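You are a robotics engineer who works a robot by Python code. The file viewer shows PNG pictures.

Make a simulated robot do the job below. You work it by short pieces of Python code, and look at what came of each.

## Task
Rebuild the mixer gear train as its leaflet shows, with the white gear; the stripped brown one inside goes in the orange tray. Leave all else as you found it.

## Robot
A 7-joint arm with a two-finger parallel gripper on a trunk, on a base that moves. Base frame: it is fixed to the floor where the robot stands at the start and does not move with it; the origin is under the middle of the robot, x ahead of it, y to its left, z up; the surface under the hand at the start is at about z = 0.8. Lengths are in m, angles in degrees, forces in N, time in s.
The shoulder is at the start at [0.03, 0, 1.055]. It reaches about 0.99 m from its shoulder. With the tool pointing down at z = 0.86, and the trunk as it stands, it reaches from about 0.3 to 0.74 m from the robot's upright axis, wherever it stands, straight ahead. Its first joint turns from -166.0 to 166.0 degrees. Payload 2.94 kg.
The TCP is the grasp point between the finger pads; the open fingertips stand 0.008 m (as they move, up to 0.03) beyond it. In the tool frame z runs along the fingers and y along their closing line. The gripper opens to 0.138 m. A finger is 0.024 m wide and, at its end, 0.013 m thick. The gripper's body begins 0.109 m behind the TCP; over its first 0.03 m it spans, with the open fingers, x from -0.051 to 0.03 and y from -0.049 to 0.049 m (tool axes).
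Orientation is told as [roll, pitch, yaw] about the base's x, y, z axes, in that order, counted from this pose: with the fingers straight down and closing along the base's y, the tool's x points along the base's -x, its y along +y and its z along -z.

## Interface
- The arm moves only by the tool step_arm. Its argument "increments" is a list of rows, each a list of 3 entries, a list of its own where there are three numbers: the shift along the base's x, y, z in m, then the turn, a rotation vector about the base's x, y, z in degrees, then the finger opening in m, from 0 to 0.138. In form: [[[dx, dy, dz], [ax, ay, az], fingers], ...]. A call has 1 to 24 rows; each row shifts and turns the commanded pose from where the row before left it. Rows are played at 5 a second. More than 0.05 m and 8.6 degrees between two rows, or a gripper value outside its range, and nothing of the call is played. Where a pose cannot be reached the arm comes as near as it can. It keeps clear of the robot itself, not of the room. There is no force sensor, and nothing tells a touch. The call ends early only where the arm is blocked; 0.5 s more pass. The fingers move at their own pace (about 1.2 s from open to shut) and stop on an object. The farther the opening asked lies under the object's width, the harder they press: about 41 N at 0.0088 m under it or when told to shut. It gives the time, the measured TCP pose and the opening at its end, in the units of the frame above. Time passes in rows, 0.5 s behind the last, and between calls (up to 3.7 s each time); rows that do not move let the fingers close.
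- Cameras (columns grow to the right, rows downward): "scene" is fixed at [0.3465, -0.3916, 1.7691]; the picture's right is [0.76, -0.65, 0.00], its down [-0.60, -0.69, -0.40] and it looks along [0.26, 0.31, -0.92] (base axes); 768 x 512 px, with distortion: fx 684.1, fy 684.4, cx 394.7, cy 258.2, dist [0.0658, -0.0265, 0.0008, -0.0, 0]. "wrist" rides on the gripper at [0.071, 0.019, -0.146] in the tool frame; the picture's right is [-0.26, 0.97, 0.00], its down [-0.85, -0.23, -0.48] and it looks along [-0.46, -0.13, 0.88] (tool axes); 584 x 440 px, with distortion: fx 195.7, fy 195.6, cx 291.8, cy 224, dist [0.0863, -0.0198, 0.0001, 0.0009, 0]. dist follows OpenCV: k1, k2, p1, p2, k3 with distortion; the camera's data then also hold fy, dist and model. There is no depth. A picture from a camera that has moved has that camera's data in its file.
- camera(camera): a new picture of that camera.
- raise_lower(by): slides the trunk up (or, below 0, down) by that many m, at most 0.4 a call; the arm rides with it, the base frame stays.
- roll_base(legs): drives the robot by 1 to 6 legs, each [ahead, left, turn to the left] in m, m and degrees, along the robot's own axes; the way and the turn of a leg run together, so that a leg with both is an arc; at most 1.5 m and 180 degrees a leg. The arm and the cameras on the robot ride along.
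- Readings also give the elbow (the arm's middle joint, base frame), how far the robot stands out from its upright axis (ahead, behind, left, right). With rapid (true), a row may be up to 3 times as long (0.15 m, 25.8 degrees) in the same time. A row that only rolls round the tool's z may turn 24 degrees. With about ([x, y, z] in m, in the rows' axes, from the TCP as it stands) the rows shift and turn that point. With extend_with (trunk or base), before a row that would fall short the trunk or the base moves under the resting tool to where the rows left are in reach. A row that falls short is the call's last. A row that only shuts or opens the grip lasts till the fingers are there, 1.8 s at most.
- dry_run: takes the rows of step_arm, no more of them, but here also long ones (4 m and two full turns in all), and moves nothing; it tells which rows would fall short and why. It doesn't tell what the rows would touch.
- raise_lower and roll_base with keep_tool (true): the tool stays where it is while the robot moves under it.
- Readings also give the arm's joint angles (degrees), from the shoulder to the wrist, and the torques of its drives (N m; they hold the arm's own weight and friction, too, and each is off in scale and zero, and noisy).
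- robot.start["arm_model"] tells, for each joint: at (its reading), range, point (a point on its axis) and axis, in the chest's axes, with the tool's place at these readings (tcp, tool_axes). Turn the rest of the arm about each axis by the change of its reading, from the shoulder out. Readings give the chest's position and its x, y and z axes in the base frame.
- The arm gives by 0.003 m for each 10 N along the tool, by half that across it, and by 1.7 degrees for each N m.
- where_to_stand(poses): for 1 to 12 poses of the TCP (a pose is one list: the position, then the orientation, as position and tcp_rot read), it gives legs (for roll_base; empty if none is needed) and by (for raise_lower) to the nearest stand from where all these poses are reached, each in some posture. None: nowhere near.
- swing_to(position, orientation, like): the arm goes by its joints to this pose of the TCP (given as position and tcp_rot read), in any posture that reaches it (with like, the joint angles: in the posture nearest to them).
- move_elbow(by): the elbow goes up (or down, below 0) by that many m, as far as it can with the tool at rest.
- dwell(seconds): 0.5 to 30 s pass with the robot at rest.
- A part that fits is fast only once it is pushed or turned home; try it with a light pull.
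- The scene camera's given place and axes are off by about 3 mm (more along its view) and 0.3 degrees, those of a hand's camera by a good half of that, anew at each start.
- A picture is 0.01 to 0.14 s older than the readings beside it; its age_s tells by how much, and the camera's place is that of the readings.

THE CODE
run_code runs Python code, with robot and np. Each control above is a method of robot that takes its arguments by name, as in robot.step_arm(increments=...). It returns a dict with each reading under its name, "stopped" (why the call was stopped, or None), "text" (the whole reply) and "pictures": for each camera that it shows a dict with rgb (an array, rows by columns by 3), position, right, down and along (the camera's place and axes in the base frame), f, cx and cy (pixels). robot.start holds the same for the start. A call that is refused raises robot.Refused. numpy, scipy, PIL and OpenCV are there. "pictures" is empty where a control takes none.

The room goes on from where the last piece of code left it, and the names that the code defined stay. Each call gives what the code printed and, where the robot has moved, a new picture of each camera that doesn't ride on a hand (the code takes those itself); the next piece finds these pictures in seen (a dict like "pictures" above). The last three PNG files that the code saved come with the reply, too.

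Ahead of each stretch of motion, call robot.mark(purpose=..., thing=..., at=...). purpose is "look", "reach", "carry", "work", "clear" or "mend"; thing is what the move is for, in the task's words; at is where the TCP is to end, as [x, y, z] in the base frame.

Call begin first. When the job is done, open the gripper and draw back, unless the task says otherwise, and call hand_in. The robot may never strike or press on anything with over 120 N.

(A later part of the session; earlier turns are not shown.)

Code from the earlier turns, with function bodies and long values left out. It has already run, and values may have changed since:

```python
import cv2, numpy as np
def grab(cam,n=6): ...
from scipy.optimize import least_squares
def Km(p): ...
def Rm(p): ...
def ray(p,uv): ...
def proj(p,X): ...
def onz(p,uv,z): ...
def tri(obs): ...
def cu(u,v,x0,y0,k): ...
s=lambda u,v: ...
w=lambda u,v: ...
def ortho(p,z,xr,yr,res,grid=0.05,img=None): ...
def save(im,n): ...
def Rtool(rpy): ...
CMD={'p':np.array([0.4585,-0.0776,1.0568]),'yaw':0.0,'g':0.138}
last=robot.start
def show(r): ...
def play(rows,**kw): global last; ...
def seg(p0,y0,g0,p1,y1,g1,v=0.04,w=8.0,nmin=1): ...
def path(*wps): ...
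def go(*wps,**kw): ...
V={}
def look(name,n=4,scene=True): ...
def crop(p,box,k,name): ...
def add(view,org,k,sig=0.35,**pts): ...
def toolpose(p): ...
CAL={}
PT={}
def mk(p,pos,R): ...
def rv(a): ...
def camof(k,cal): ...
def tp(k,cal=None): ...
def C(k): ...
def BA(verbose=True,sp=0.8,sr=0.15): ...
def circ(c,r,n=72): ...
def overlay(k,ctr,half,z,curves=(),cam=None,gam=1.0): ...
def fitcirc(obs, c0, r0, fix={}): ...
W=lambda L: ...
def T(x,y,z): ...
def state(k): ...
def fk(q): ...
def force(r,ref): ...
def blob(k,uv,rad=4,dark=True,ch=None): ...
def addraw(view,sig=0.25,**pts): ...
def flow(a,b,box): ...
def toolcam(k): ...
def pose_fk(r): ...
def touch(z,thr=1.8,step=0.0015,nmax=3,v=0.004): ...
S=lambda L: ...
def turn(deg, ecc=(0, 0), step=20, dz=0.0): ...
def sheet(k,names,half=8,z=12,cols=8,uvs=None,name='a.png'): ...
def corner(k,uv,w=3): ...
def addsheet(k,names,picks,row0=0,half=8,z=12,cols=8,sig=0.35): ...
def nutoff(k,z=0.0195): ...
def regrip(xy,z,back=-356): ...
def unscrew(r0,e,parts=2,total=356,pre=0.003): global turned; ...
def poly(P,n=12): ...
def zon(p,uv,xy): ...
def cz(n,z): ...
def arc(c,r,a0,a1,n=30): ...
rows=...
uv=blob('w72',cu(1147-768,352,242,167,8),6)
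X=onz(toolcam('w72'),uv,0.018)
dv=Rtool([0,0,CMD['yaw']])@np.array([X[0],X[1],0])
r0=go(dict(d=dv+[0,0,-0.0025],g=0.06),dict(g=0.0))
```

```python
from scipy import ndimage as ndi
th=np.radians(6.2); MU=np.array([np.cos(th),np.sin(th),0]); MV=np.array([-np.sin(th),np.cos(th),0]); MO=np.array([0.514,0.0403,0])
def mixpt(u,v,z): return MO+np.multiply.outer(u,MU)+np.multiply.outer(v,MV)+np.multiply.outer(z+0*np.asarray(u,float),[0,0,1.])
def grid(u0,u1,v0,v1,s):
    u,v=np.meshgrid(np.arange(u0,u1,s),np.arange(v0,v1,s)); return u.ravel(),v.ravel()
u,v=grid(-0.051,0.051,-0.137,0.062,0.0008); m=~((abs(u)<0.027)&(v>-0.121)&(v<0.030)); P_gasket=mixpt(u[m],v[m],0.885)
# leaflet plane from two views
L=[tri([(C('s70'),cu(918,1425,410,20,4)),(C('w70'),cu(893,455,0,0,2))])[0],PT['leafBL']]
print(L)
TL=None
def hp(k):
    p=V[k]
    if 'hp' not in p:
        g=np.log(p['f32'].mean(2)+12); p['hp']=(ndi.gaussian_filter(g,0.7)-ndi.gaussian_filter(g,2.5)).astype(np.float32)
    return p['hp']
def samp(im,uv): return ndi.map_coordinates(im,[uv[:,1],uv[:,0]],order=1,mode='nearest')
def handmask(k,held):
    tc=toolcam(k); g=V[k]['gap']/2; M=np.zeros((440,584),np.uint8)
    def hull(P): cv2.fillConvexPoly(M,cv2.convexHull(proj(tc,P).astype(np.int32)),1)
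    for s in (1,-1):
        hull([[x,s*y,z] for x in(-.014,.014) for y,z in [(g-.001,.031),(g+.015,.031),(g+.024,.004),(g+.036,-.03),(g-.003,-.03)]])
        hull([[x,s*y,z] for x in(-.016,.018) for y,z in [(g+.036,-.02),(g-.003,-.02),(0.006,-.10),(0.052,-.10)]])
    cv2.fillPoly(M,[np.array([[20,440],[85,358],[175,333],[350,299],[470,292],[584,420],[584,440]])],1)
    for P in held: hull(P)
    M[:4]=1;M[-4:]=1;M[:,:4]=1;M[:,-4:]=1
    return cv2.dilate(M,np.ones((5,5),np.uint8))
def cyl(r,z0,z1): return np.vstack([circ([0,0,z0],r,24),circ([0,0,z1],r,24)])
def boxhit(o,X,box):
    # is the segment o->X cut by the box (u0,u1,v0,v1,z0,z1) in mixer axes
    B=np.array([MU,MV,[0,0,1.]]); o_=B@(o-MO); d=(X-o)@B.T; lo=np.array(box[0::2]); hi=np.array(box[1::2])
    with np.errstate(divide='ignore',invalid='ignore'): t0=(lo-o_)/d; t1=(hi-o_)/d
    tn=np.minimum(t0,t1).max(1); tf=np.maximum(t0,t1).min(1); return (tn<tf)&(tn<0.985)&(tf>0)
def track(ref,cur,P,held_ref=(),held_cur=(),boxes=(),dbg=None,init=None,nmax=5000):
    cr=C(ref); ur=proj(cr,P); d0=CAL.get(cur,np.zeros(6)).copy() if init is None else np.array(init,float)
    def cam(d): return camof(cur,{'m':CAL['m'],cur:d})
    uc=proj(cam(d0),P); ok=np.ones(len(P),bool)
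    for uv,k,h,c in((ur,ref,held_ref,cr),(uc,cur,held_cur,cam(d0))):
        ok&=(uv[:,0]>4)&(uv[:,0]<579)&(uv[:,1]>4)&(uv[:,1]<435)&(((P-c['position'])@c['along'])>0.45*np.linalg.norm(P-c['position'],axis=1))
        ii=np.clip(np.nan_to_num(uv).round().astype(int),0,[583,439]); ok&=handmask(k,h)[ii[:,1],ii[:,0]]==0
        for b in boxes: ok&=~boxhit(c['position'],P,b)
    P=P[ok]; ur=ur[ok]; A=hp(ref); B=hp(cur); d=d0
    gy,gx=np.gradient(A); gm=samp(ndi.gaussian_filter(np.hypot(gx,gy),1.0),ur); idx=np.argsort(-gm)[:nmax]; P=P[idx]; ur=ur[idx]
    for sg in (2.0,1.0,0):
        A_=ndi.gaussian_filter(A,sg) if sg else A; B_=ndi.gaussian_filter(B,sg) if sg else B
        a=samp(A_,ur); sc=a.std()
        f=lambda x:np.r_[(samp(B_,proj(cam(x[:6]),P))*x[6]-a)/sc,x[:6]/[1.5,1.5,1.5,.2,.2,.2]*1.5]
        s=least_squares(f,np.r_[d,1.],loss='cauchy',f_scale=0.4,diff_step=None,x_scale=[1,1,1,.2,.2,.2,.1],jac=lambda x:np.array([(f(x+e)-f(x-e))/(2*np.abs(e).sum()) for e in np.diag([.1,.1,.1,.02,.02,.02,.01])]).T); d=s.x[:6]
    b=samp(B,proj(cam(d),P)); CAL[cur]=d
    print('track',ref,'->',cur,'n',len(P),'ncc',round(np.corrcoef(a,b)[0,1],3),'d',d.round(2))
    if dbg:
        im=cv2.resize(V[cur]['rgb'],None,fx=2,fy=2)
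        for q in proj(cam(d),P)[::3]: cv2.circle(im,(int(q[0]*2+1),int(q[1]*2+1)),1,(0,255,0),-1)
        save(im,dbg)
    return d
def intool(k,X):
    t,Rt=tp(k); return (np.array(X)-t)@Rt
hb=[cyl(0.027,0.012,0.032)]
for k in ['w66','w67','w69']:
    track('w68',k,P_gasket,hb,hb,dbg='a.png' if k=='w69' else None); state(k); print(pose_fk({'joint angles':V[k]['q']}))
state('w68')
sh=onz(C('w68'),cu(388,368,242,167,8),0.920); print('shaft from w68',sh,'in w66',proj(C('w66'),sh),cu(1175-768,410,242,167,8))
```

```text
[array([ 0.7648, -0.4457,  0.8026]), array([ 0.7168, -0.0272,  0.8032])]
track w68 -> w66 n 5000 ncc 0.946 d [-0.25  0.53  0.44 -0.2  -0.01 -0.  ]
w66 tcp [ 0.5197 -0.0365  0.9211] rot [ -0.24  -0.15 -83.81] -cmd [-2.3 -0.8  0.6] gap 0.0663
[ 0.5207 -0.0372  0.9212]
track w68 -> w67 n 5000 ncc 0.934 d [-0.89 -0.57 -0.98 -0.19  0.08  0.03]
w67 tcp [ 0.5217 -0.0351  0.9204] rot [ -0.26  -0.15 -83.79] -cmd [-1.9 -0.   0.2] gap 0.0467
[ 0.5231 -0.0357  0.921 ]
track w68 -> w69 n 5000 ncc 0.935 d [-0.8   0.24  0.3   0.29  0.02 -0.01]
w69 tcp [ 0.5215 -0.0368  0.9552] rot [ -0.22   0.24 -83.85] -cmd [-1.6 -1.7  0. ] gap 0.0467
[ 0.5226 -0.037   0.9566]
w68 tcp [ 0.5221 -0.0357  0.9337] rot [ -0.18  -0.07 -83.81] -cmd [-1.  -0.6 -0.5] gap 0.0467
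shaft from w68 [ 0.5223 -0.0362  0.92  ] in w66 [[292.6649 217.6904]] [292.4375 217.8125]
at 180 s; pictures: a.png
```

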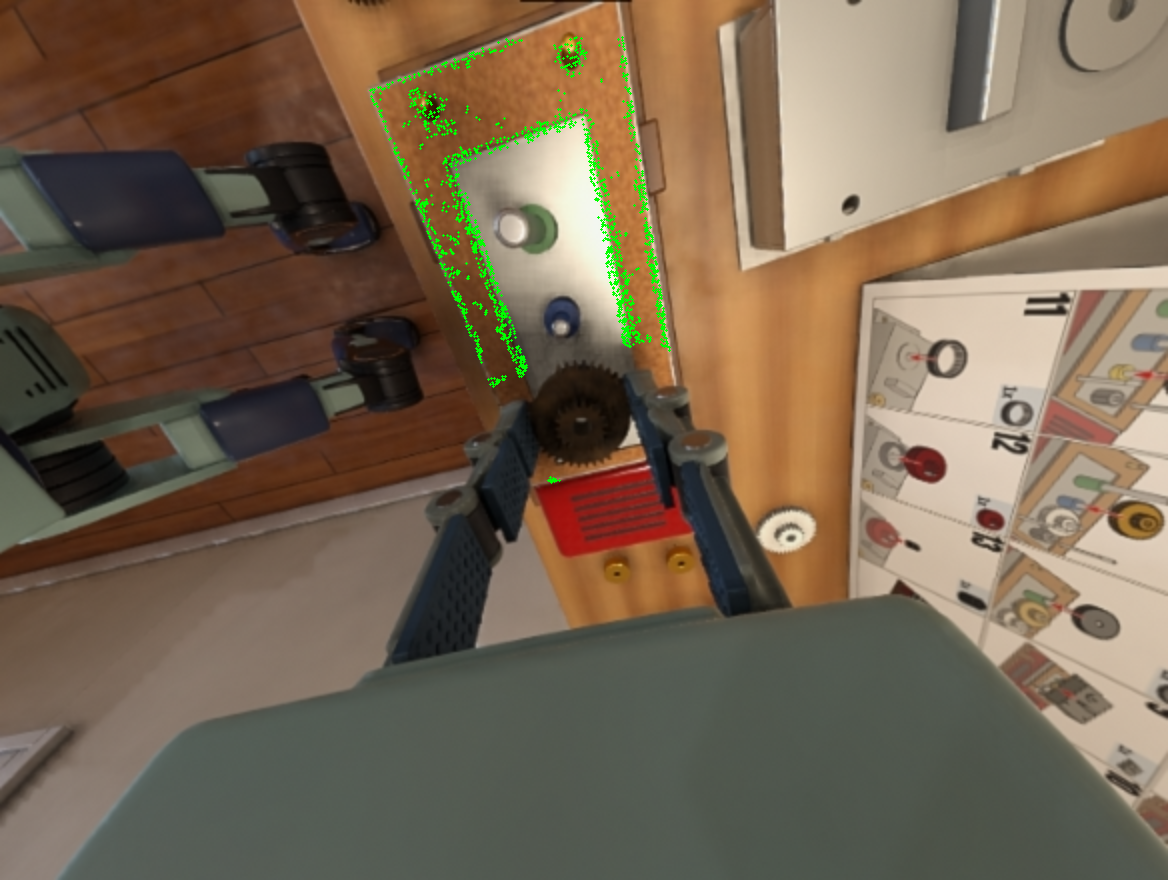

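```python
e1=(L[0]-L[1])/np.linalg.norm(L[0]-L[1]); n1=np.array([-e1[1],e1[0],0])
def leafpts(tilt,s=0.0015):
    a,b=grid(0,0.42,0,0.30,s); up=np.cos(np.radians(tilt))*np.array([0,0,1.])+np.sin(np.radians(tilt))*n1
    return L[1]+np.outer(a,e1)+np.outer(b,up)
best=[]
for tl in np.arange(16,34,1.0):
    P=leafpts(tl,0.002); a=proj(C('s71' if 's71' in V else 's64'),P); b=proj(C('w66'),P); ok=(b[:,0]>445)&(b[:,0]<578)&(b[:,1]>150)&(b[:,1]<290)&(a[:,0]<760)
    best.append((round(np.corrcoef(samp(hp('s64'),a[ok]),samp(hp('w66'),b[ok]))[0,1],2),tl))
print(best); TILT=max(best)[1]; P_leaf=leafpts(TILT)
def phase(cam,key,c,r,Ns,a0=0,a1=360,sign=1,ch=None):
    a=np.radians(np.arange(a0,a1,0.5)); P=np.array(c)+np.c_[r*np.cos(a),r*np.sin(a),0*a]
    im=V[key]['f32'].mean(2) if ch is None else ch(V[key]['f32']); s=ndi.map_coordinates(im,proj(cam,P).T[::-1],order=3); out=[]
    for N in Ns:
        s_=(s-ndi.gaussian_filter1d(s,360/N/0.5*0.6,mode='nearest'))*sign; z=(s_*np.exp(1j*N*a)).mean(); out.append((round(abs(z),1),N,round(np.degrees(np.angle(z))/N,2)))
    return sorted(out)[::-1][:3]
uv=blob('w73',cu(1157-768,358,242,167,8),6); Bw=onz(toolcam('w73'),uv,0.0152); print('white bore in tool',Bw)
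tc=toolcam('w73')
print('white big',phase(tc,'w73',Bw+[0,0,0.0083],0.0245,range(34,46)),'small',phase(tc,'w73',Bw,0.0108,range(12,22)))
print('pinion',phase(C('w66'),'w66',cz('pSh',0.8985),0.0088,range(10,18),-20,200),phase(C('s70'),'s70',cz('pSh',0.8985),0.0088,range(10,18),-200,20))
print('brown big',phase(C('s64'),'s64',cz('bSh',0.898),0.0242,range(34,46),-175,-95),'small',phase(C('s64'),'s64',cz('bSh',0.9065),0.0108,range(12,22),-200,20),phase(C('w60'),'w60',cz('bSh',0.9065),0.0108,range(12,22),-30,210))
print('yellow big',phase(C('s58'),'s58',cz('ySh',0.907),0.027,range(38,50),-200,20),'small',phase(C('s58'),'s58',cz('ySh',0.915),0.0108,range(12,22),-200,20))
print('grey',phase(C('s51'),'s51',cz('gBore',0.9162),0.028,range(38,50),-200,20))
```

```text
[(np.float64(0.05), np.float64(16.0)), (np.float64(0.06), np.float64(17.0)), (np.float64(0.05), np.float64(18.0)), (np.float64(0.07), np.float64(19.0)), (np.float64(0.04), np.float64(20.0)), (np.float64(0.03), np.float64(21.0)), (np.float64(0.03), np.float64(22.0)), (np.float64(0.06), np.float64(23.0)), (np.float64(0.13), np.float64(24.0)), (np.float64(0.18), np.float64(25.0)), (np.float64(0.2), np.float64(26.0)), (np.float64(0.25), np.float64(27.0)), (np.float64(0.42), np.float64(28.0)), (np.float64(0.7), np.float64(29.0)), (np.float64(0.82), np.float64(30.0)), (np.float64(0.65), np.float64(31.0)), (np.float64(0.37), np.float64(32.0)), (np.float64(0.2), np.float64(33.0))]
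white bore in tool [-0.0001  0.0002  0.0152]
white big [(np.float64(17.8), 40, np.float64(1.73)), (np.float64(8.0), 38, np.float64(1.35)), (np.float64(4.4), 39, np.float64(2.14))] small [(np.float64(14.5), 18, np.float64(5.82)), (np.float64(3.0), 19, np.float64(6.78)), (np.float64(1.9), 17, np.float64(4.1))]
pinion [(np.float64(14.2), 13, np.float64(-13.37)), (np.float64(13.8), 14, np.float64(-7.06)), (np.float64(5.8), 11, np.float64(14.92))] [(np.float64(31.9), 14, np.float64(-6.24)), (np.float64(23.3), 13, np.float64(1.55)), (np.float64(17.0), 15, np.float64(10.8))]
brown big [(np.float64(18.1), 40, np.float64(-3.0)), (np.float64(17.9), 39, np.float64(0.33)), (np.float64(15.9), 41, np.float64(2.63))] small [(np.float64(12.9), 18, np.float64(-3.55)), (np.float64(8.3), 19, np.float64(-9.21)), (np.float64(7.7), 17, np.float64(2.1))] [(np.float64(11.9), 17, np.float64(10.57)), (np.float64(9.0), 16, np.float64(5.63)), (np.float64(5.6), 18, np.float64(-7.52))]
yellow big [(np.float64(20.4), 42, np.float64(2.55)), (np.float64(17.5), 43, np.float64(0.3)), (np.float64(6.8), 41, np.float64(-3.61))] small [(np.float64(20.9), 17, np.float64(2.76)), (np.float64(16.6), 18, np.float64(-2.79)), (np.float64(7.1), 16, np.float64(9.71))]
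grey [(np.float64(18.3), 44, np.float64(-2.0)), (np.float64(15.0), 45, np.float64(3.81)), (np.float64(7.6), 43, np.float64(0.03))]
at 180 s; pictures: none, as the robot has not moved
```

```python
robot.mark(purpose='carry',thing='white gear',at=[0.5223,-0.0362,0.922])
go(dict(d=[0,0,0.035],v=0.02),dict(p=[0.665,-0.215,0.935],yaw=-50),dict(p=[0.61,-0.14,0.992],yaw=-68),dict(p=[0.54,-0.055,0.998],yaw=-84),dict(p=[0.5232,-0.0355,0.985],yaw=-86.6),dict(p=[0.5232,-0.0355,0.9565],v=0.012))
look('74',n=6); state('w74'); print(pose_fk(last))
track('w69','w74',np.vstack([P_gasket]),hb,hb); state('w74')
def bore(k,uv0,z,rad=6,dark=True):
    uv=blob(k,uv0,rad,dark); return onz(toolcam(k),uv,z)
Bw2=bore('w74',(290,211.3),0.0152); print('bore',Bw2,'shaft in tool',intool('w74',sh))
save(np.hstack([overlay('s74',cz('bSh',0.92),48,8,gam=.8),overlay('w74',(290,215),48,8,gam=.8)]),'s2.png')
```

```text
t 183.5 pos [0.5237, -0.036, 0.9582] rot [0.1, 0.0, -86.7] gap 0.0479 stopped None | cmd [ 0.5232 -0.0355  0.9565] -86.6 0.0 | d(mm) [ 0.5 -0.5  1.7]
   q [-5.4, 23.4, -12.3, 96.5, 5.6, 60.6, 77.9] tau [0.0, -13.39, -0.43, -11.9, 0.12, -0.02, 0.02]
w74 tcp [ 0.5218 -0.0352  0.9576] rot [ -0.08  -0.   -86.49] -cmd [-1.4  0.3  1.1] gap 0.0479
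[ 0.5231 -0.0359  0.9587]
track w69 -> w74 n 5000 ncc 0.958 d [-0.18 -0.94  0.43  0.16 -0.03 -0.08]
w74 tcp [ 0.5216 -0.0361  0.958 ] rot [ -0.03   0.15 -86.57] -cmd [-1.6 -0.6  1.5] gap 0.0479
bore [-0.0004  0.0001  0.0152] shaft in tool [-0.0002  0.0007  0.038 ]
s74 crop org (271, 197) zoom 8
w74 crop org (242, 167) zoom 8
at 183 s; pictures: scene, s2.png
```

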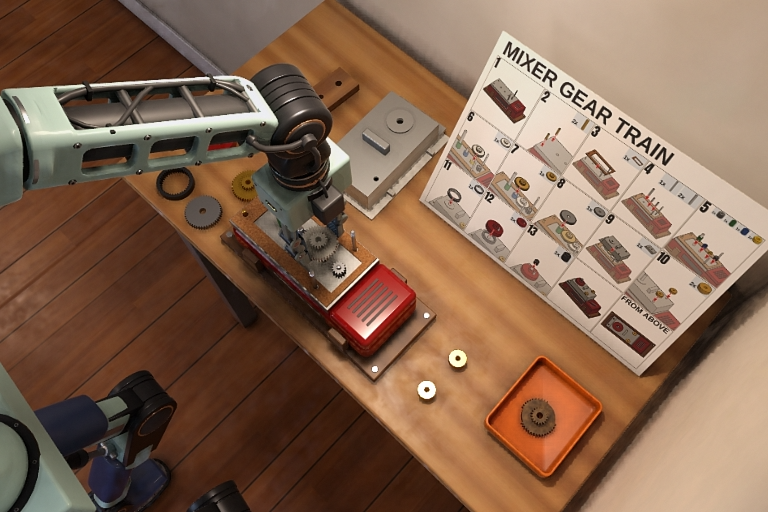

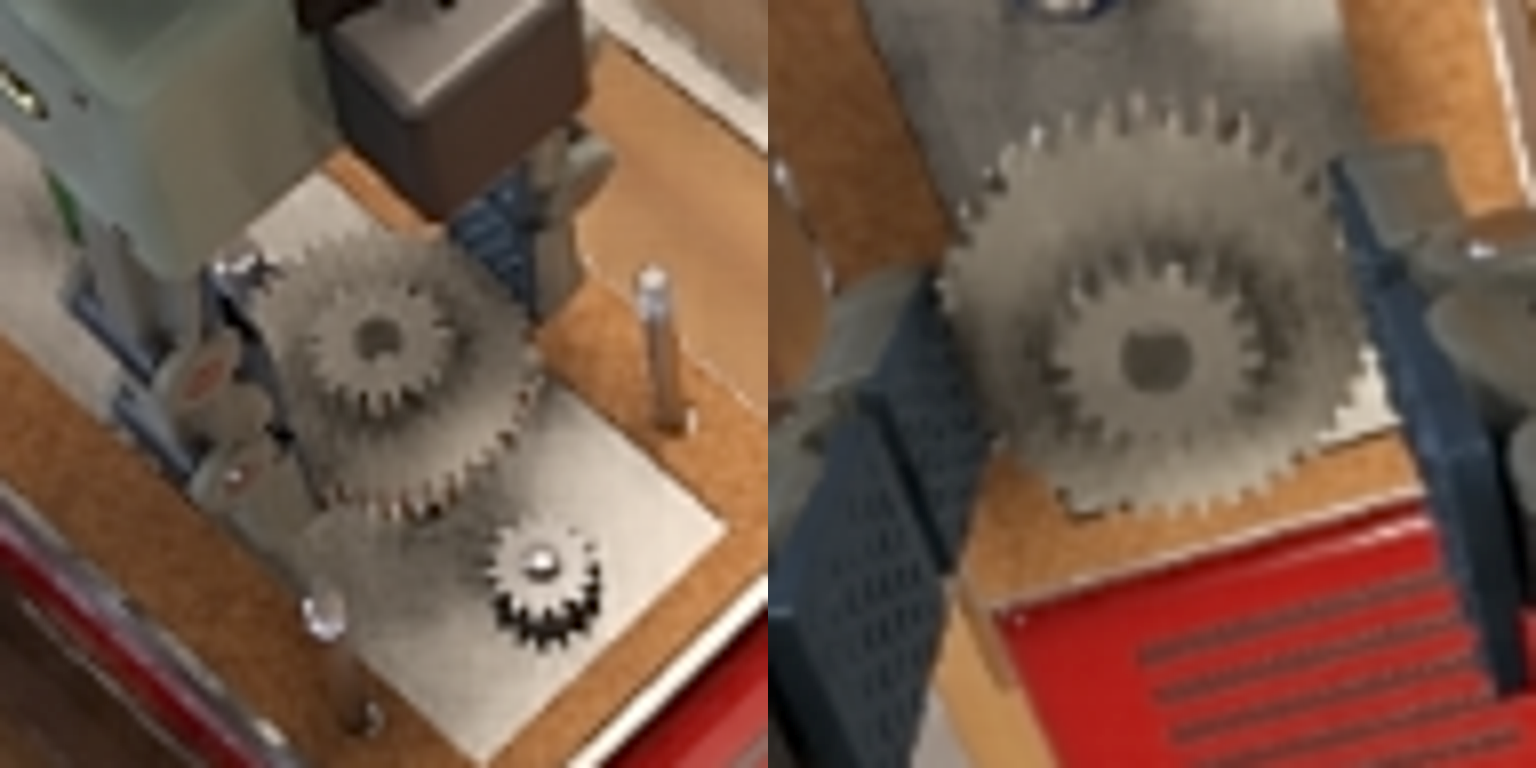

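```python
def align(name,ref,target,inhand,P,hr,hc,boxes=()):
    look(name,n=5); track(ref,'w'+name,P,hr,hc,boxes); s_=intool('w'+name,target); e=s_[:2]-np.array(inhand)[:2]
    dv=tp('w'+name)[1]@np.r_[e,0]; dv[2]=0; print('   target in tool',s_,'-> shift',(dv*1000).round(2),'tcp',tp('w'+name)[0]); return dv,s_
ra=go(dict(d=[0.0005,0,-0.005],v=0.003))
dv,s_=align('75','w69',sh,Bw,P_gasket,hb,hb)
```

```text
t 184.1 pos [0.5235, -0.0366, 0.9525] rot [0.1, 0.0, -86.6] gap 0.0479 stopped None | cmd [ 0.5237 -0.0355  0.9515] -86.6 0.0 | d(mm) [-0.2 -1.1  1. ]
   q [-5.3, 23.8, -12.3, 96.7, 5.7, 60.0, 77.7] tau [-0.04, -14.08, -0.31, -11.0, 0.1, -0.02, -0.03]
track w69 -> w75 n 5000 ncc 0.957 d [-0.58  0.16  0.38  0.04 -0.05 -0.01]
   target in tool [ 0.0002 -0.0002  0.0329] -> shift [-0.48  0.31  0.  ] tcp [ 0.5226 -0.0364  0.9529]
at 184 s; pictures: scene
```

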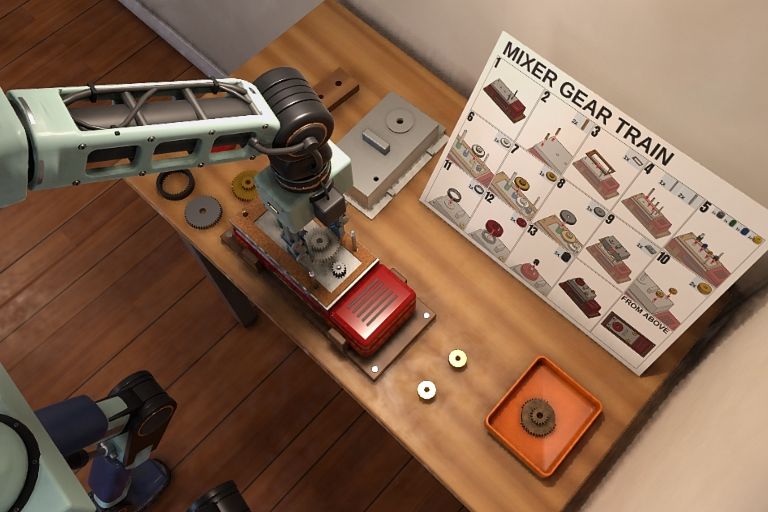

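```python
r=go(dict(d=[-0.0003,0.0002,-0.006],v=0.002)); F=force(r,ra)
dv,s_=align('76','w69',sh,Bw,P_gasket,hb,hb)
save(np.hstack([overlay('s76',cz('bSh',0.92),48,8,gam=.8),overlay('w76',(290,215),48,8,gam=.8)]),'s2.png')
```

```text
t 185.1 pos [0.5222, -0.0366, 0.9475] rot [0.1, 0.0, -86.6] gap 0.0479 stopped None | cmd [ 0.5234 -0.0353  0.9455] -86.6 0.0 | d(mm) [-1.2 -1.3  2. ]
   q [-5.4, 24.2, -12.2, 97.2, 5.8, 59.1, 77.7] tau [0.01, -13.91, -0.44, -11.13, 0.13, -0.07, -0.02]
   force by hand on thing ~ [ 0.4 -0.2 -0.4] tau7 0.01
track w69 -> w76 n 5000 ncc 0.945 d [-1.35  1.07  0.34 -0.01  0.05 -0.  ]
   target in tool [-0.0006 -0.0002  0.0274] -> shift [-0.44 -0.51  0.  ] tcp [ 0.5225 -0.0356  0.9474]
s76 crop org (271, 197) zoom 8
w76 crop org (242, 167) zoom 8
at 185 s; pictures: scene, s2.png
```

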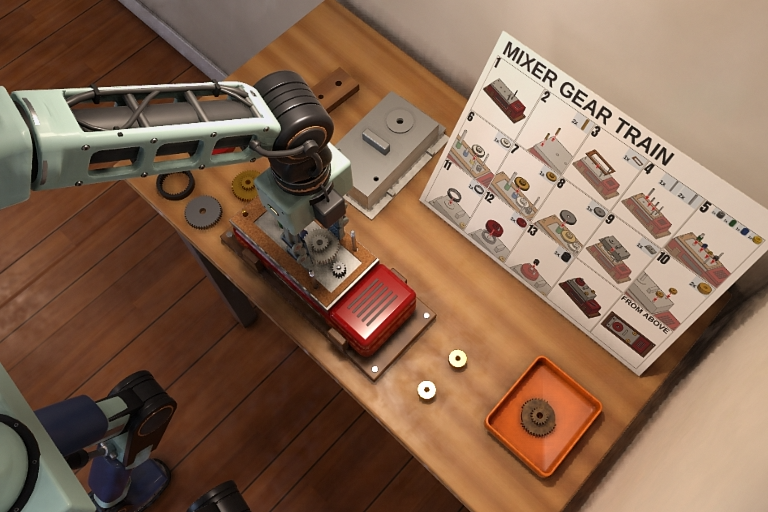

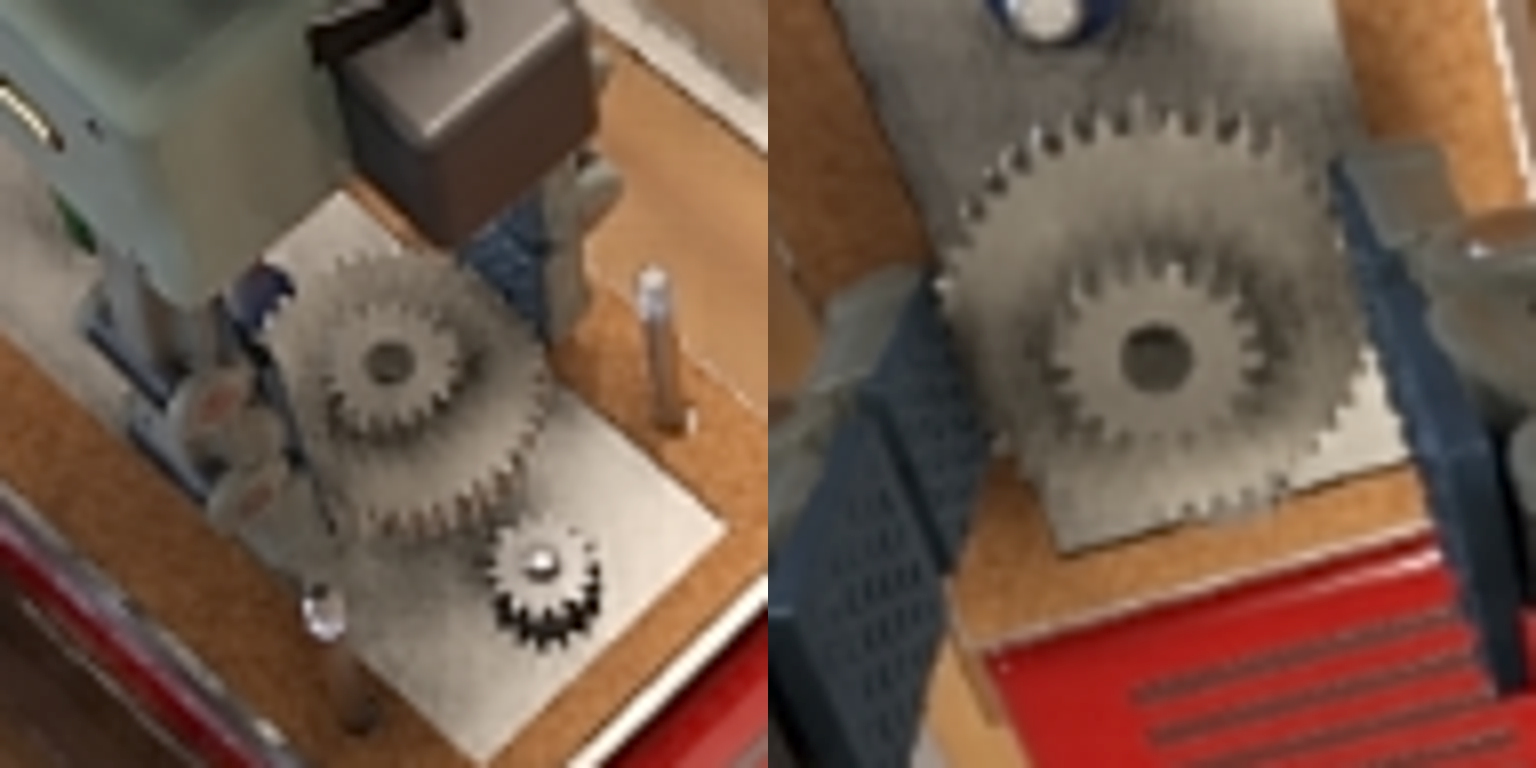

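```python
ra=go(dict(d=[-0.0003,-0.0003,-0.0215],v=0.0055)); F=force(ra,r); print(pose_fk(ra))
if F[2]>-3:
    touch(0.9185,thr=3.5,nmax=2,v=0.003); print(pose_fk(last))
dv,s_=align('77','w67',sh,Bw,P_gasket,hb,hb)
save(np.vstack([np.hstack([overlay('s'+k,cz('bSh',0.92),48,8,gam=.8),overlay('w'+k,(290,215),48,8,gam=.8)]) for k in ['67','77']]),'s2.png')
```

```text
t 186.4 pos [0.5212, -0.0369, 0.9247] rot [0.1, 0.0, -86.6] gap 0.0479 stopped None | cmd [ 0.5231 -0.0356  0.924 ] -86.6 0.0 | d(mm) [-1.9 -1.3  0.7]
   q [-5.1, 25.8, -12.0, 98.9, 6.3, 55.9, 77.2] tau [0.48, -14.9, -0.62, -10.72, 0.15, -0.06, -0.04]
   force by hand on thing ~ [-1.6 -0.4  2. ] tau7 -0.02
[ 0.5229 -0.0364  0.9249]
t 186.9 pos [0.5228, -0.0375, 0.9233] rot [0.2, 0.0, -86.6] gap 0.0479 stopped None | cmd [ 0.5231 -0.0356  0.9185] -86.6 0.0 | d(mm) [-0.3 -1.9  4.8]
   q [-5.1, 26.0, -12.0, 98.9, 6.4, 55.6, 77.2] tau [0.4, -9.94, -0.45, -7.81, 0.25, -0.44, -0.12]
   force by hand on thing ~ [  1.   -0.1 -10.5] tau7 -0.08
[ 0.5239 -0.0363  0.9232]
track w67 -> w77 n 5000 ncc 0.945 d [ 0.25  0.87 -0.2  -0.23 -0.03  0.04]
   target in tool [-0.0002  0.0003  0.0035] -> shift [ 0.09 -0.05  0.  ] tcp [ 0.522  -0.036   0.9235]
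s67 crop org (271, 197) zoom 8
w67 crop org (242, 167) zoom 8
s77 crop org (271, 197) zoom 8
w77 crop org (242, 167) zoom 8
at 187 s; pictures: scene, s2.png
```

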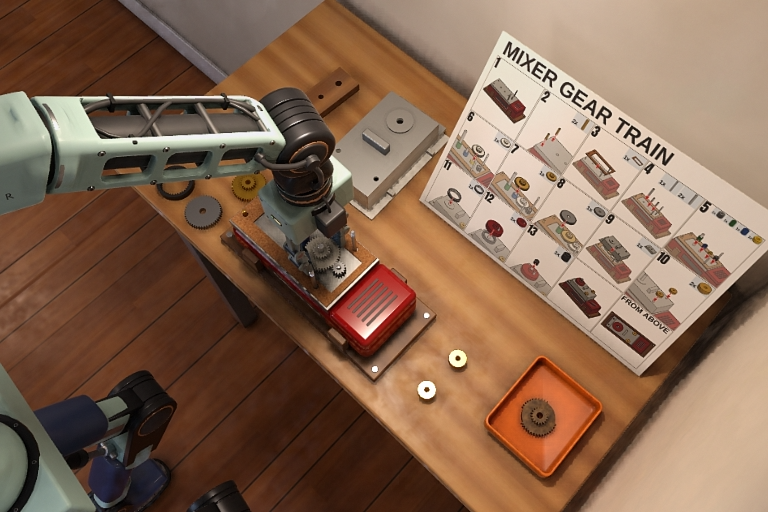

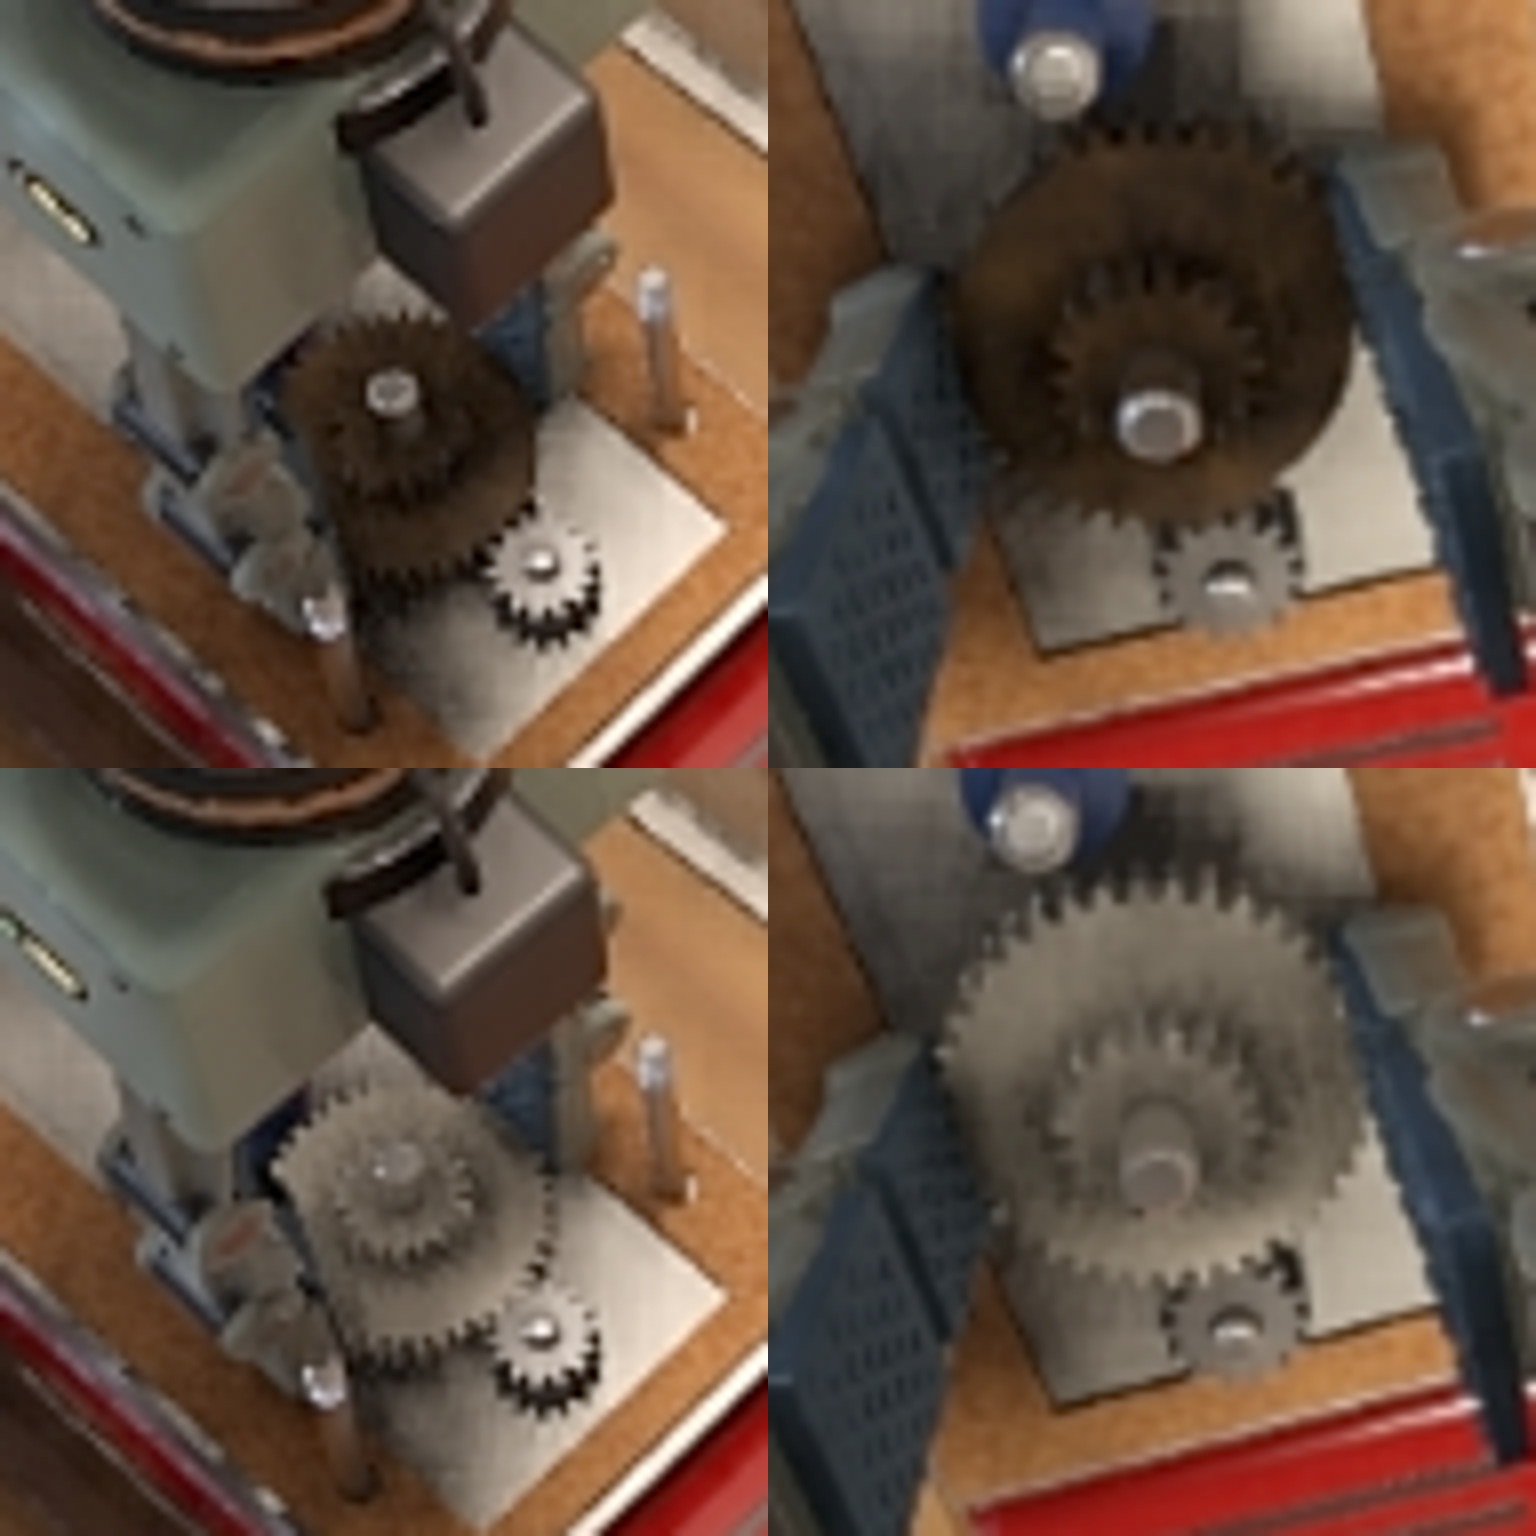

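```python
from scipy.optimize import minimize
def gearfit(views,c0,spec,fixxy=False):
    # views: (cam,key,a0,a1); spec: list of (dz,r,N); maximise tooth contrast coherently
    def score(x):
        c=np.array(c0)+np.array(x)/1000; tot=0
        for dz,r,N in spec:
            Z=0
            for cam,key,a0,a1 in views:
                a=np.radians(np.arange(a0,a1,0.5)); P=c+[0,0,dz]+np.c_[r*np.cos(a),r*np.sin(a),0*a]
                s=ndi.map_coordinates(V[key]['hp'] if 'hp' in V[key] else hp(key),proj(cam,P).T[::-1],order=3); Z=Z+(s*np.exp(1j*N*a)).mean()
            tot+=abs(Z)
        return -tot
    best=min((minimize(score,x0,method='Nelder-Mead',options=dict(xatol=.02,fatol=1e-6,initial_simplex=np.vstack([x0,x0+np.eye(3)*.7]))) for x0 in [np.zeros(3),np.array([0,0,2.]),np.array([0,0,-2.])]),key=lambda s:s.fun)
    return np.array(c0)+best.x/1000,round(-best.fun,3)
for k in ('w72','w73','w74','w76','w77'):
    tc=toolcam(k); print(k,gearfit([(tc,k,-60,60),(tc,k,120,240)],[0,0,0.0155],[(0,0.0108,18),(0.0083,0.0248,40)]))
print('brown w67',gearfit([(toolcam('w68'),'w68',-180,180)],[0,0,0.0141],[(0,0.0108,18)]))
print('white world',gearfit([(C('w77'),'w77',30,150),(C('w77'),'w77',-150,-30),(C('s77'),'s77',-160,-30)],[0.5223,-0.0362,0.907],[(0,0.0108,18),(-0.0083,0.0248,40)]))
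print('brown world',gearfit([(C('w67'),'w67',40,130),(C('w67'),'w67',-150,-70),(C('s64'),'s64',-160,-70)],[0.5223,-0.0362,0.907],[(0,0.0108,18),(-0.0083,0.0248,40)]))
cv=[circ([0.5223,-0.0362,0.9065],0.0125,36),circ([0.5223,-0.0362,0.898],0.0262)]
save(np.vstack([np.hstack([overlay('s'+k,cz('bSh',0.90),32,12,cv,gam=.7),overlay('w'+j,(290,211),32,12,cv,gam=.7)]) for k,j in [('64','67'),('77','77')]]),'s2.png')
```

```text
w72 (array([ 0.0001, -0.0007,  0.0166]), np.float64(0.337))
w73 (array([0.0003, 0.0004, 0.014 ]), np.float64(0.352))
w74 (array([0.0003, 0.0003, 0.0143]), np.float64(0.15))
w76 (array([-0.0002,  0.0002,  0.0153]), np.float64(0.183))
w77 (array([-0.0001,  0.0003,  0.0153]), np.float64(0.161))
brown w67 (array([0.0012, 0.0008, 0.0089]), np.float64(0.055))
white world (array([ 0.5222, -0.0369,  0.9065]), np.float64(0.226))
brown world (array([ 0.5221, -0.0362,  0.9059]), np.float64(0.281))
s64 crop org (288, 219) zoom 12
w67 crop org (258, 179) zoom 12
s77 crop org (288, 219) zoom 12
w77 crop org (258, 179) zoom 12
at 187 s; pictures: s2.png
```

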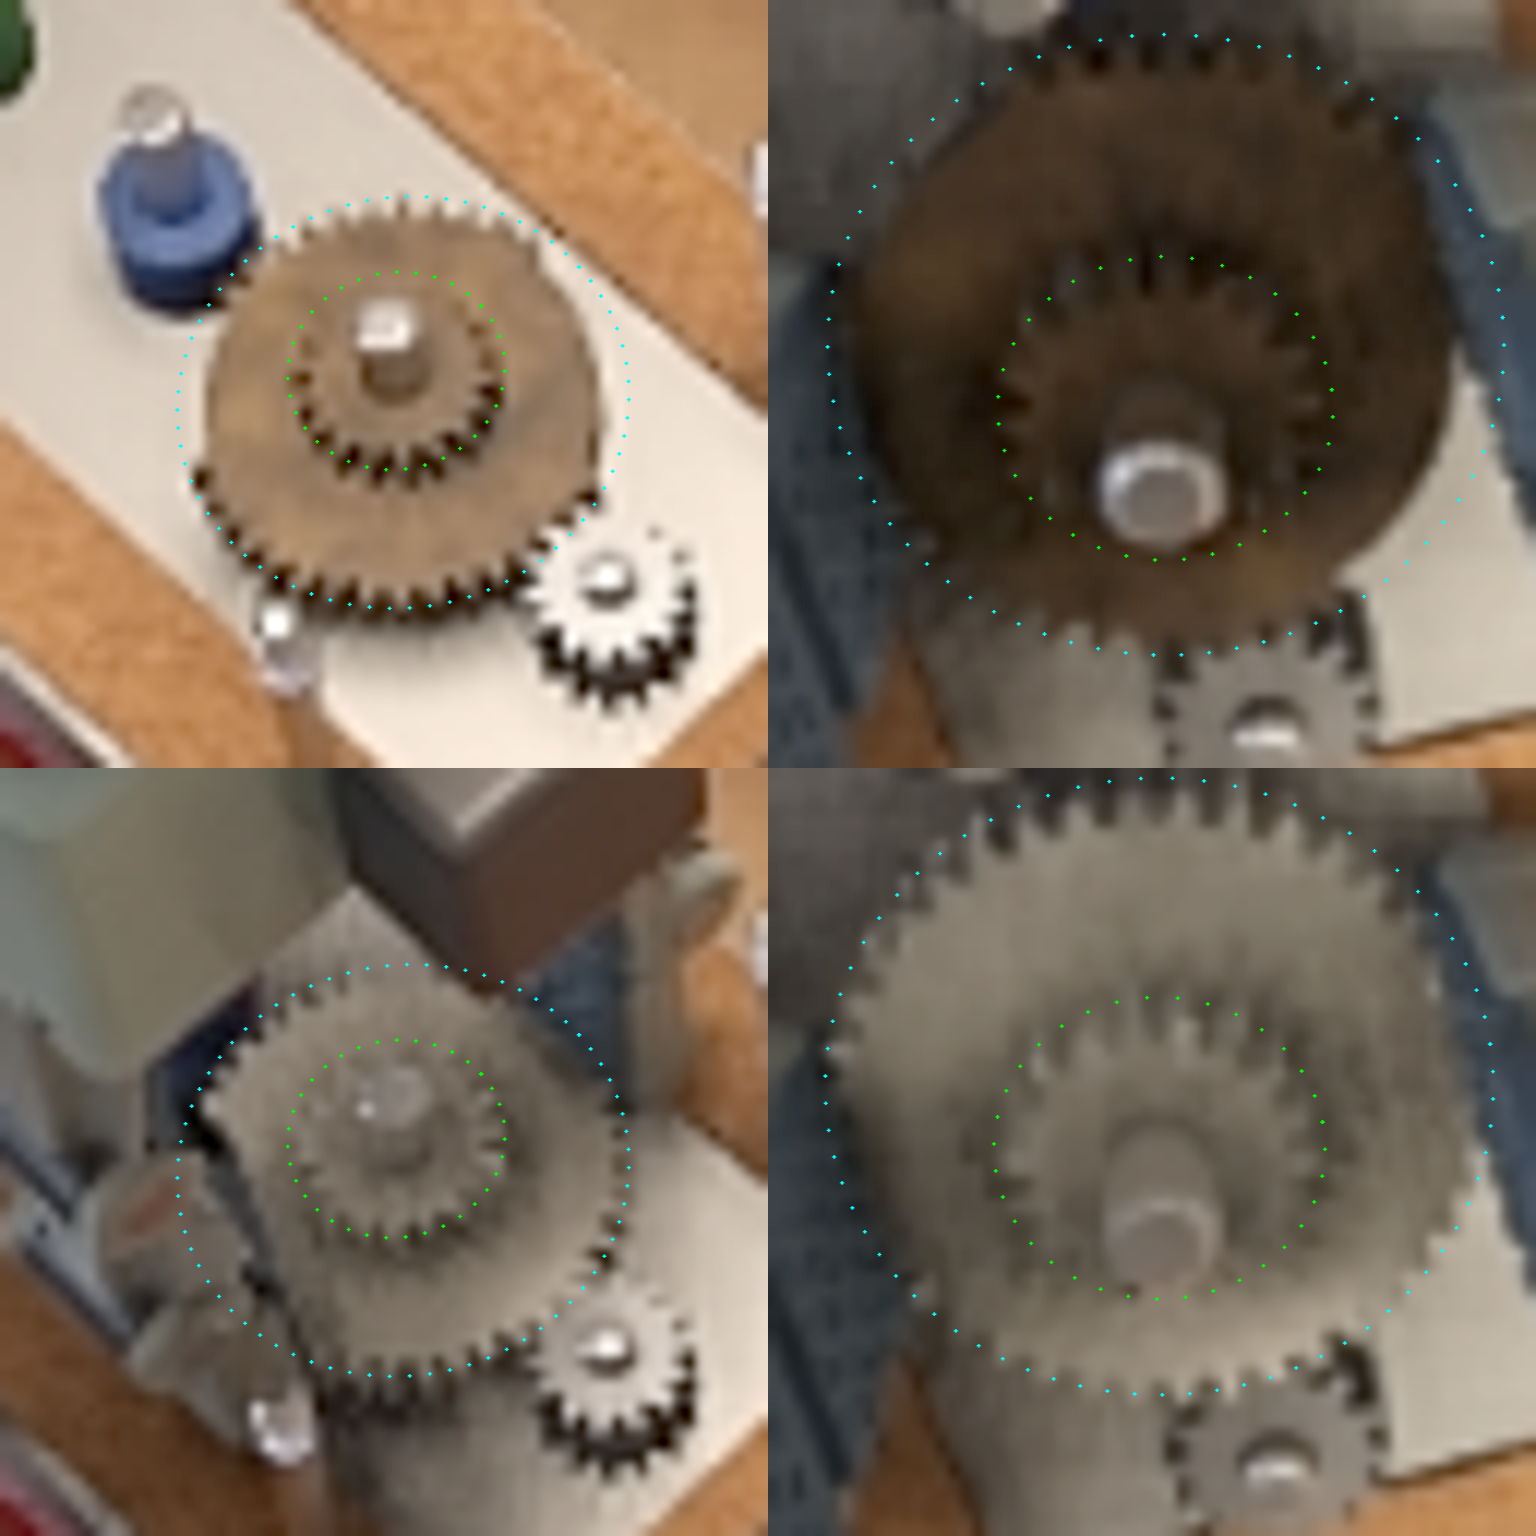

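```python
robot.mark(purpose='work',thing='white gear',at=[0.5223,-0.0362,0.9217])
r=go(dict(d=[0,0,-0.0035],v=0.002)); F=force(r,ra); print(pose_fk(r))
dv,s_=align('78','w67',sh,Bw,P_gasket,hb,hb)
tc=toolcam('w78'); print(gearfit([(tc,'w78',-60,60),(tc,'w78',120,240)],[0,0,0.0155],[(0,0.0108,18),(0.0083,0.0248,40)]))
save(np.vstack([np.hstack([overlay('s'+k,cz('bSh',0.90),32,12,cv,gam=.7),overlay('w'+j,(290,211),32,12,cv,gam=.7)]) for k,j in [('77','77'),('78','78')]]),'s2.png')
```

```text
t 187.5 pos [0.5228, -0.0375, 0.9232] rot [0.4, -0.1, -86.5] gap 0.0479 stopped None | cmd [ 0.5231 -0.0356  0.915 ] -86.6 0.0 | d(mm) [-0.3 -1.9  8.2]
   q [-5.1, 25.9, -12.0, 99.0, 6.4, 55.4, 77.2] tau [-0.39, -7.75, -0.02, -4.74, 0.27, -0.24, -0.04]
   force by hand on thing ~ [ -1.9   1.  -14.8] tau7 0.0
[ 0.5243 -0.0364  0.9236]
track w67 -> w78 n 5000 ncc 0.944 d [-0.87 -1.03 -0.48 -0.06 -0.13  0.04]
   target in tool [-0.0001  0.0004  0.0034] -> shift [0.17 0.03 0.  ] tcp [ 0.5219 -0.0361  0.9234]
(array([0.    , 0.0003, 0.0149]), np.float64(0.166))
s77 crop org (288, 219) zoom 12
w77 crop org (258, 179) zoom 12
s78 crop org (288, 219) zoom 12
w78 crop org (258, 179) zoom 12
at 188 s; pictures: scene, s2.png
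```

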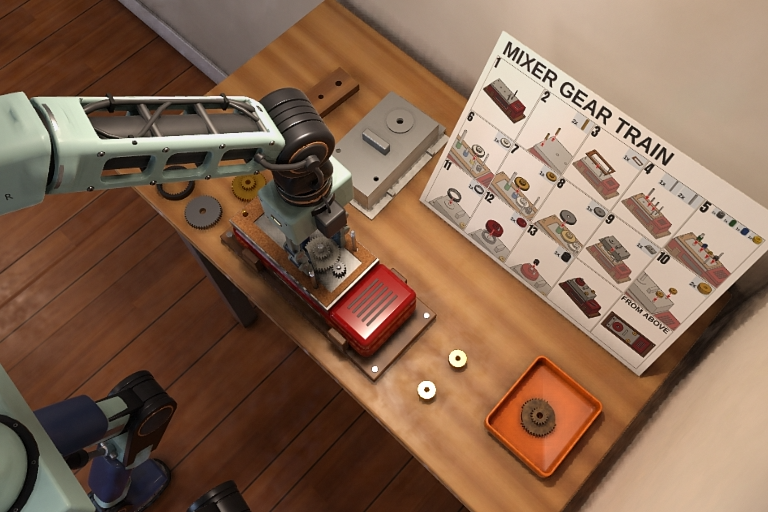

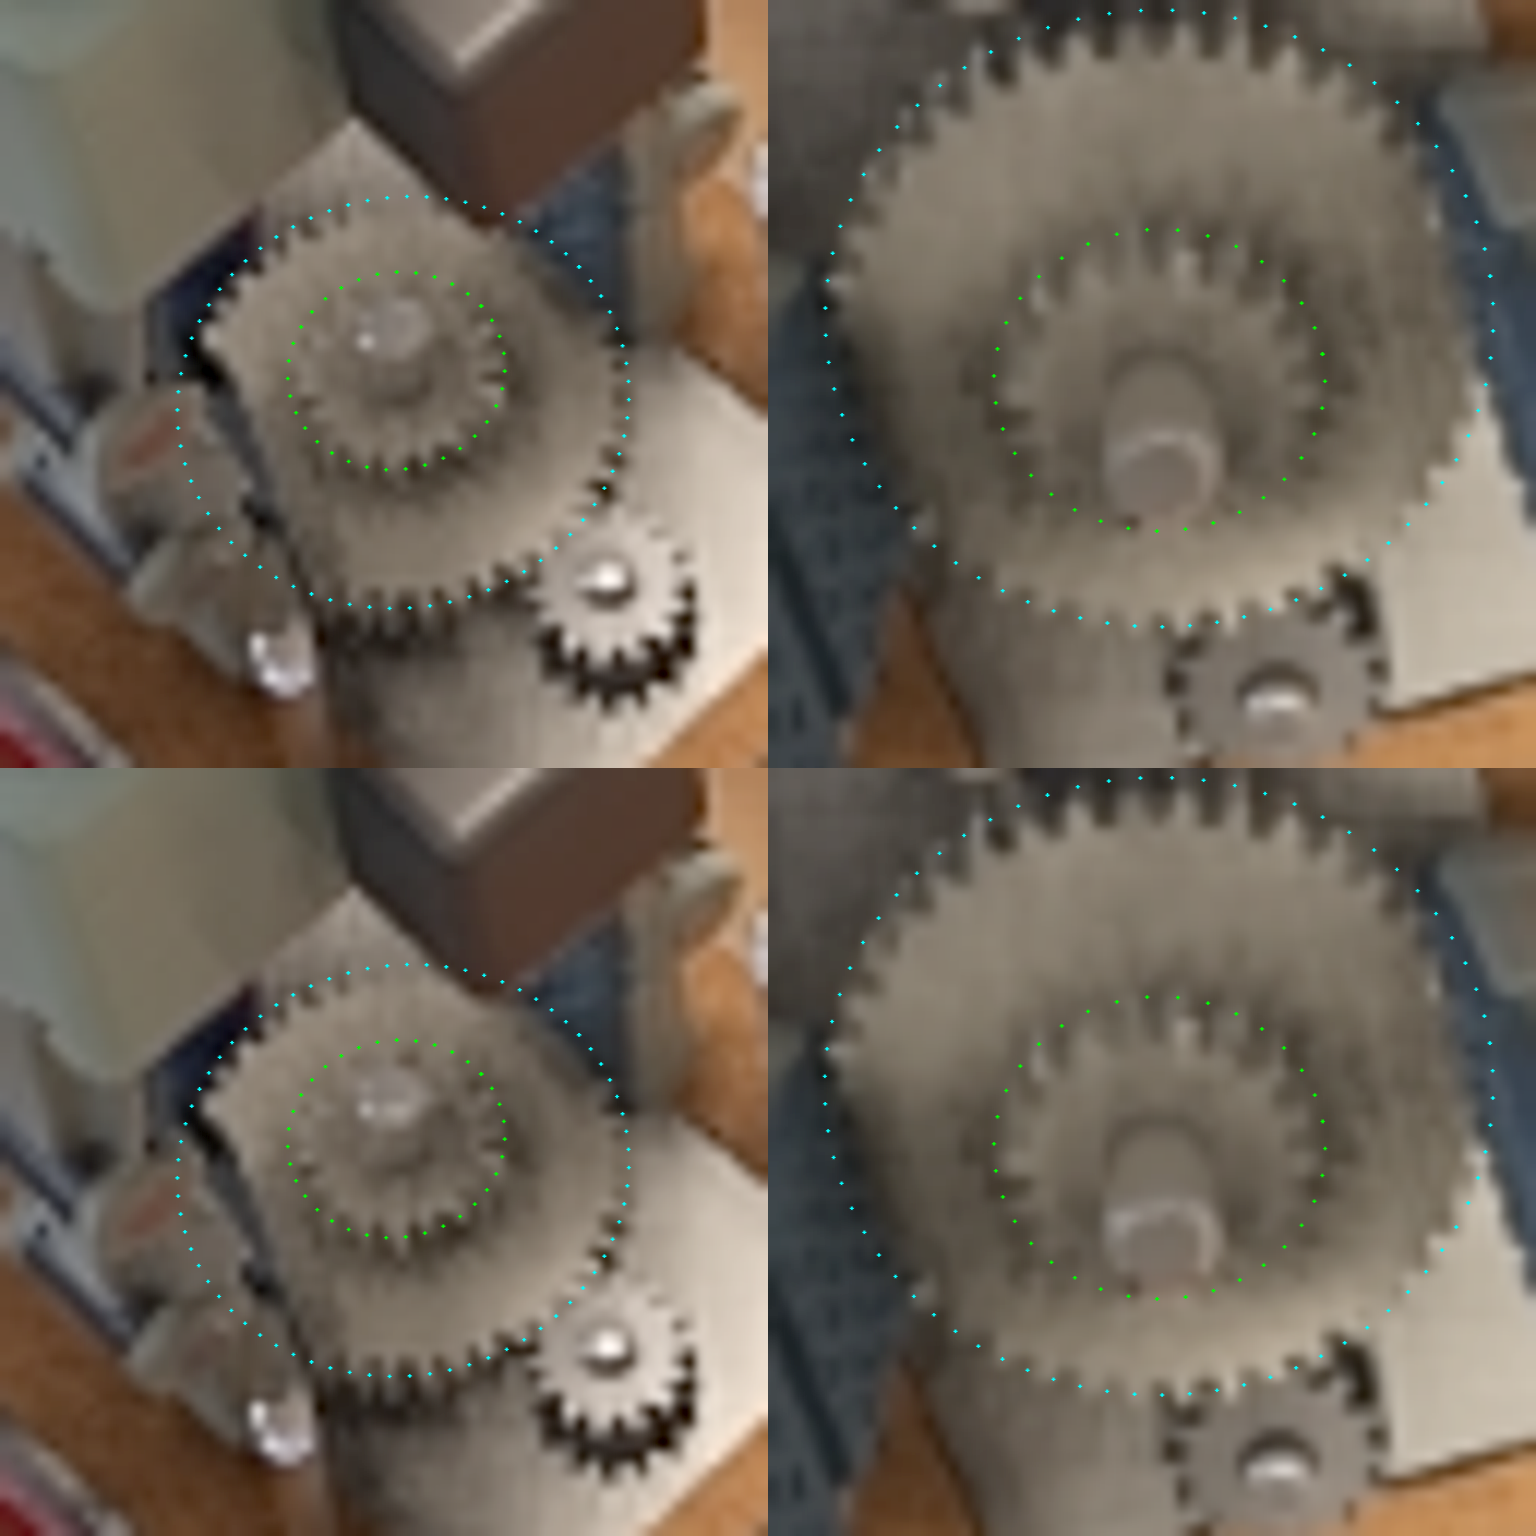

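```python
def enh(k,ctr,half,z,curves=(),cam=None):
    p=C(k) if cam is None else cam; c=proj(p,ctr)[0] if len(ctr)==3 else np.array(ctr); x0,y0=int(round(c[0]))-half,int(round(c[1]))-half
    g=np.log(V[k]['f32'][y0:y0+2*half,x0:x0+2*half]+8); lo,hi=np.percentile(g,[1,96]); g=np.clip((g-lo)/(hi-lo),0,1)*255
    im=cv2.resize(g.astype(np.float32),None,fx=z,fy=z,interpolation=cv2.INTER_CUBIC).clip(0,255).astype(np.uint8)
    cols=[(0,255,0),(0,255,255),(255,0,255),(255,255,0),(80,80,255)]
    for i,cv in enumerate(curves):
        for q in (proj(p,cv)-[x0,y0]+.5)*z-.5: cv2.circle(im,(int(round(q[0]*16)),int(round(q[1]*16))),20,cols[i%5],-1,cv2.LINE_AA,4)
    cv2.putText(im,k,(2,14),0,0.5,(0,255,255),1); return im
look('78',n=20)
track('w67','w78',P_gasket,hb,hb)
cv=[circ(sh,0.0037,20),circ([sh[0],sh[1],0.9067],0.0041,20)]
save(np.vstack([np.hstack([enh(k,[sh[0],sh[1],0.911],12,16,c_) for k in ['w66','w67','w77','w78']]) for c_ in ([],cv)]+[np.hstack([enh(k,[sh[0],sh[1],0.911],12,16,cv) for k in ['s64','s67','s77','s78']])]),'s2.png')
```

```text
track w67 -> w78 n 5000 ncc 0.944 d [-0.86 -1.03 -0.49 -0.05 -0.11  0.04]
at 188 s; pictures: s2.png
```

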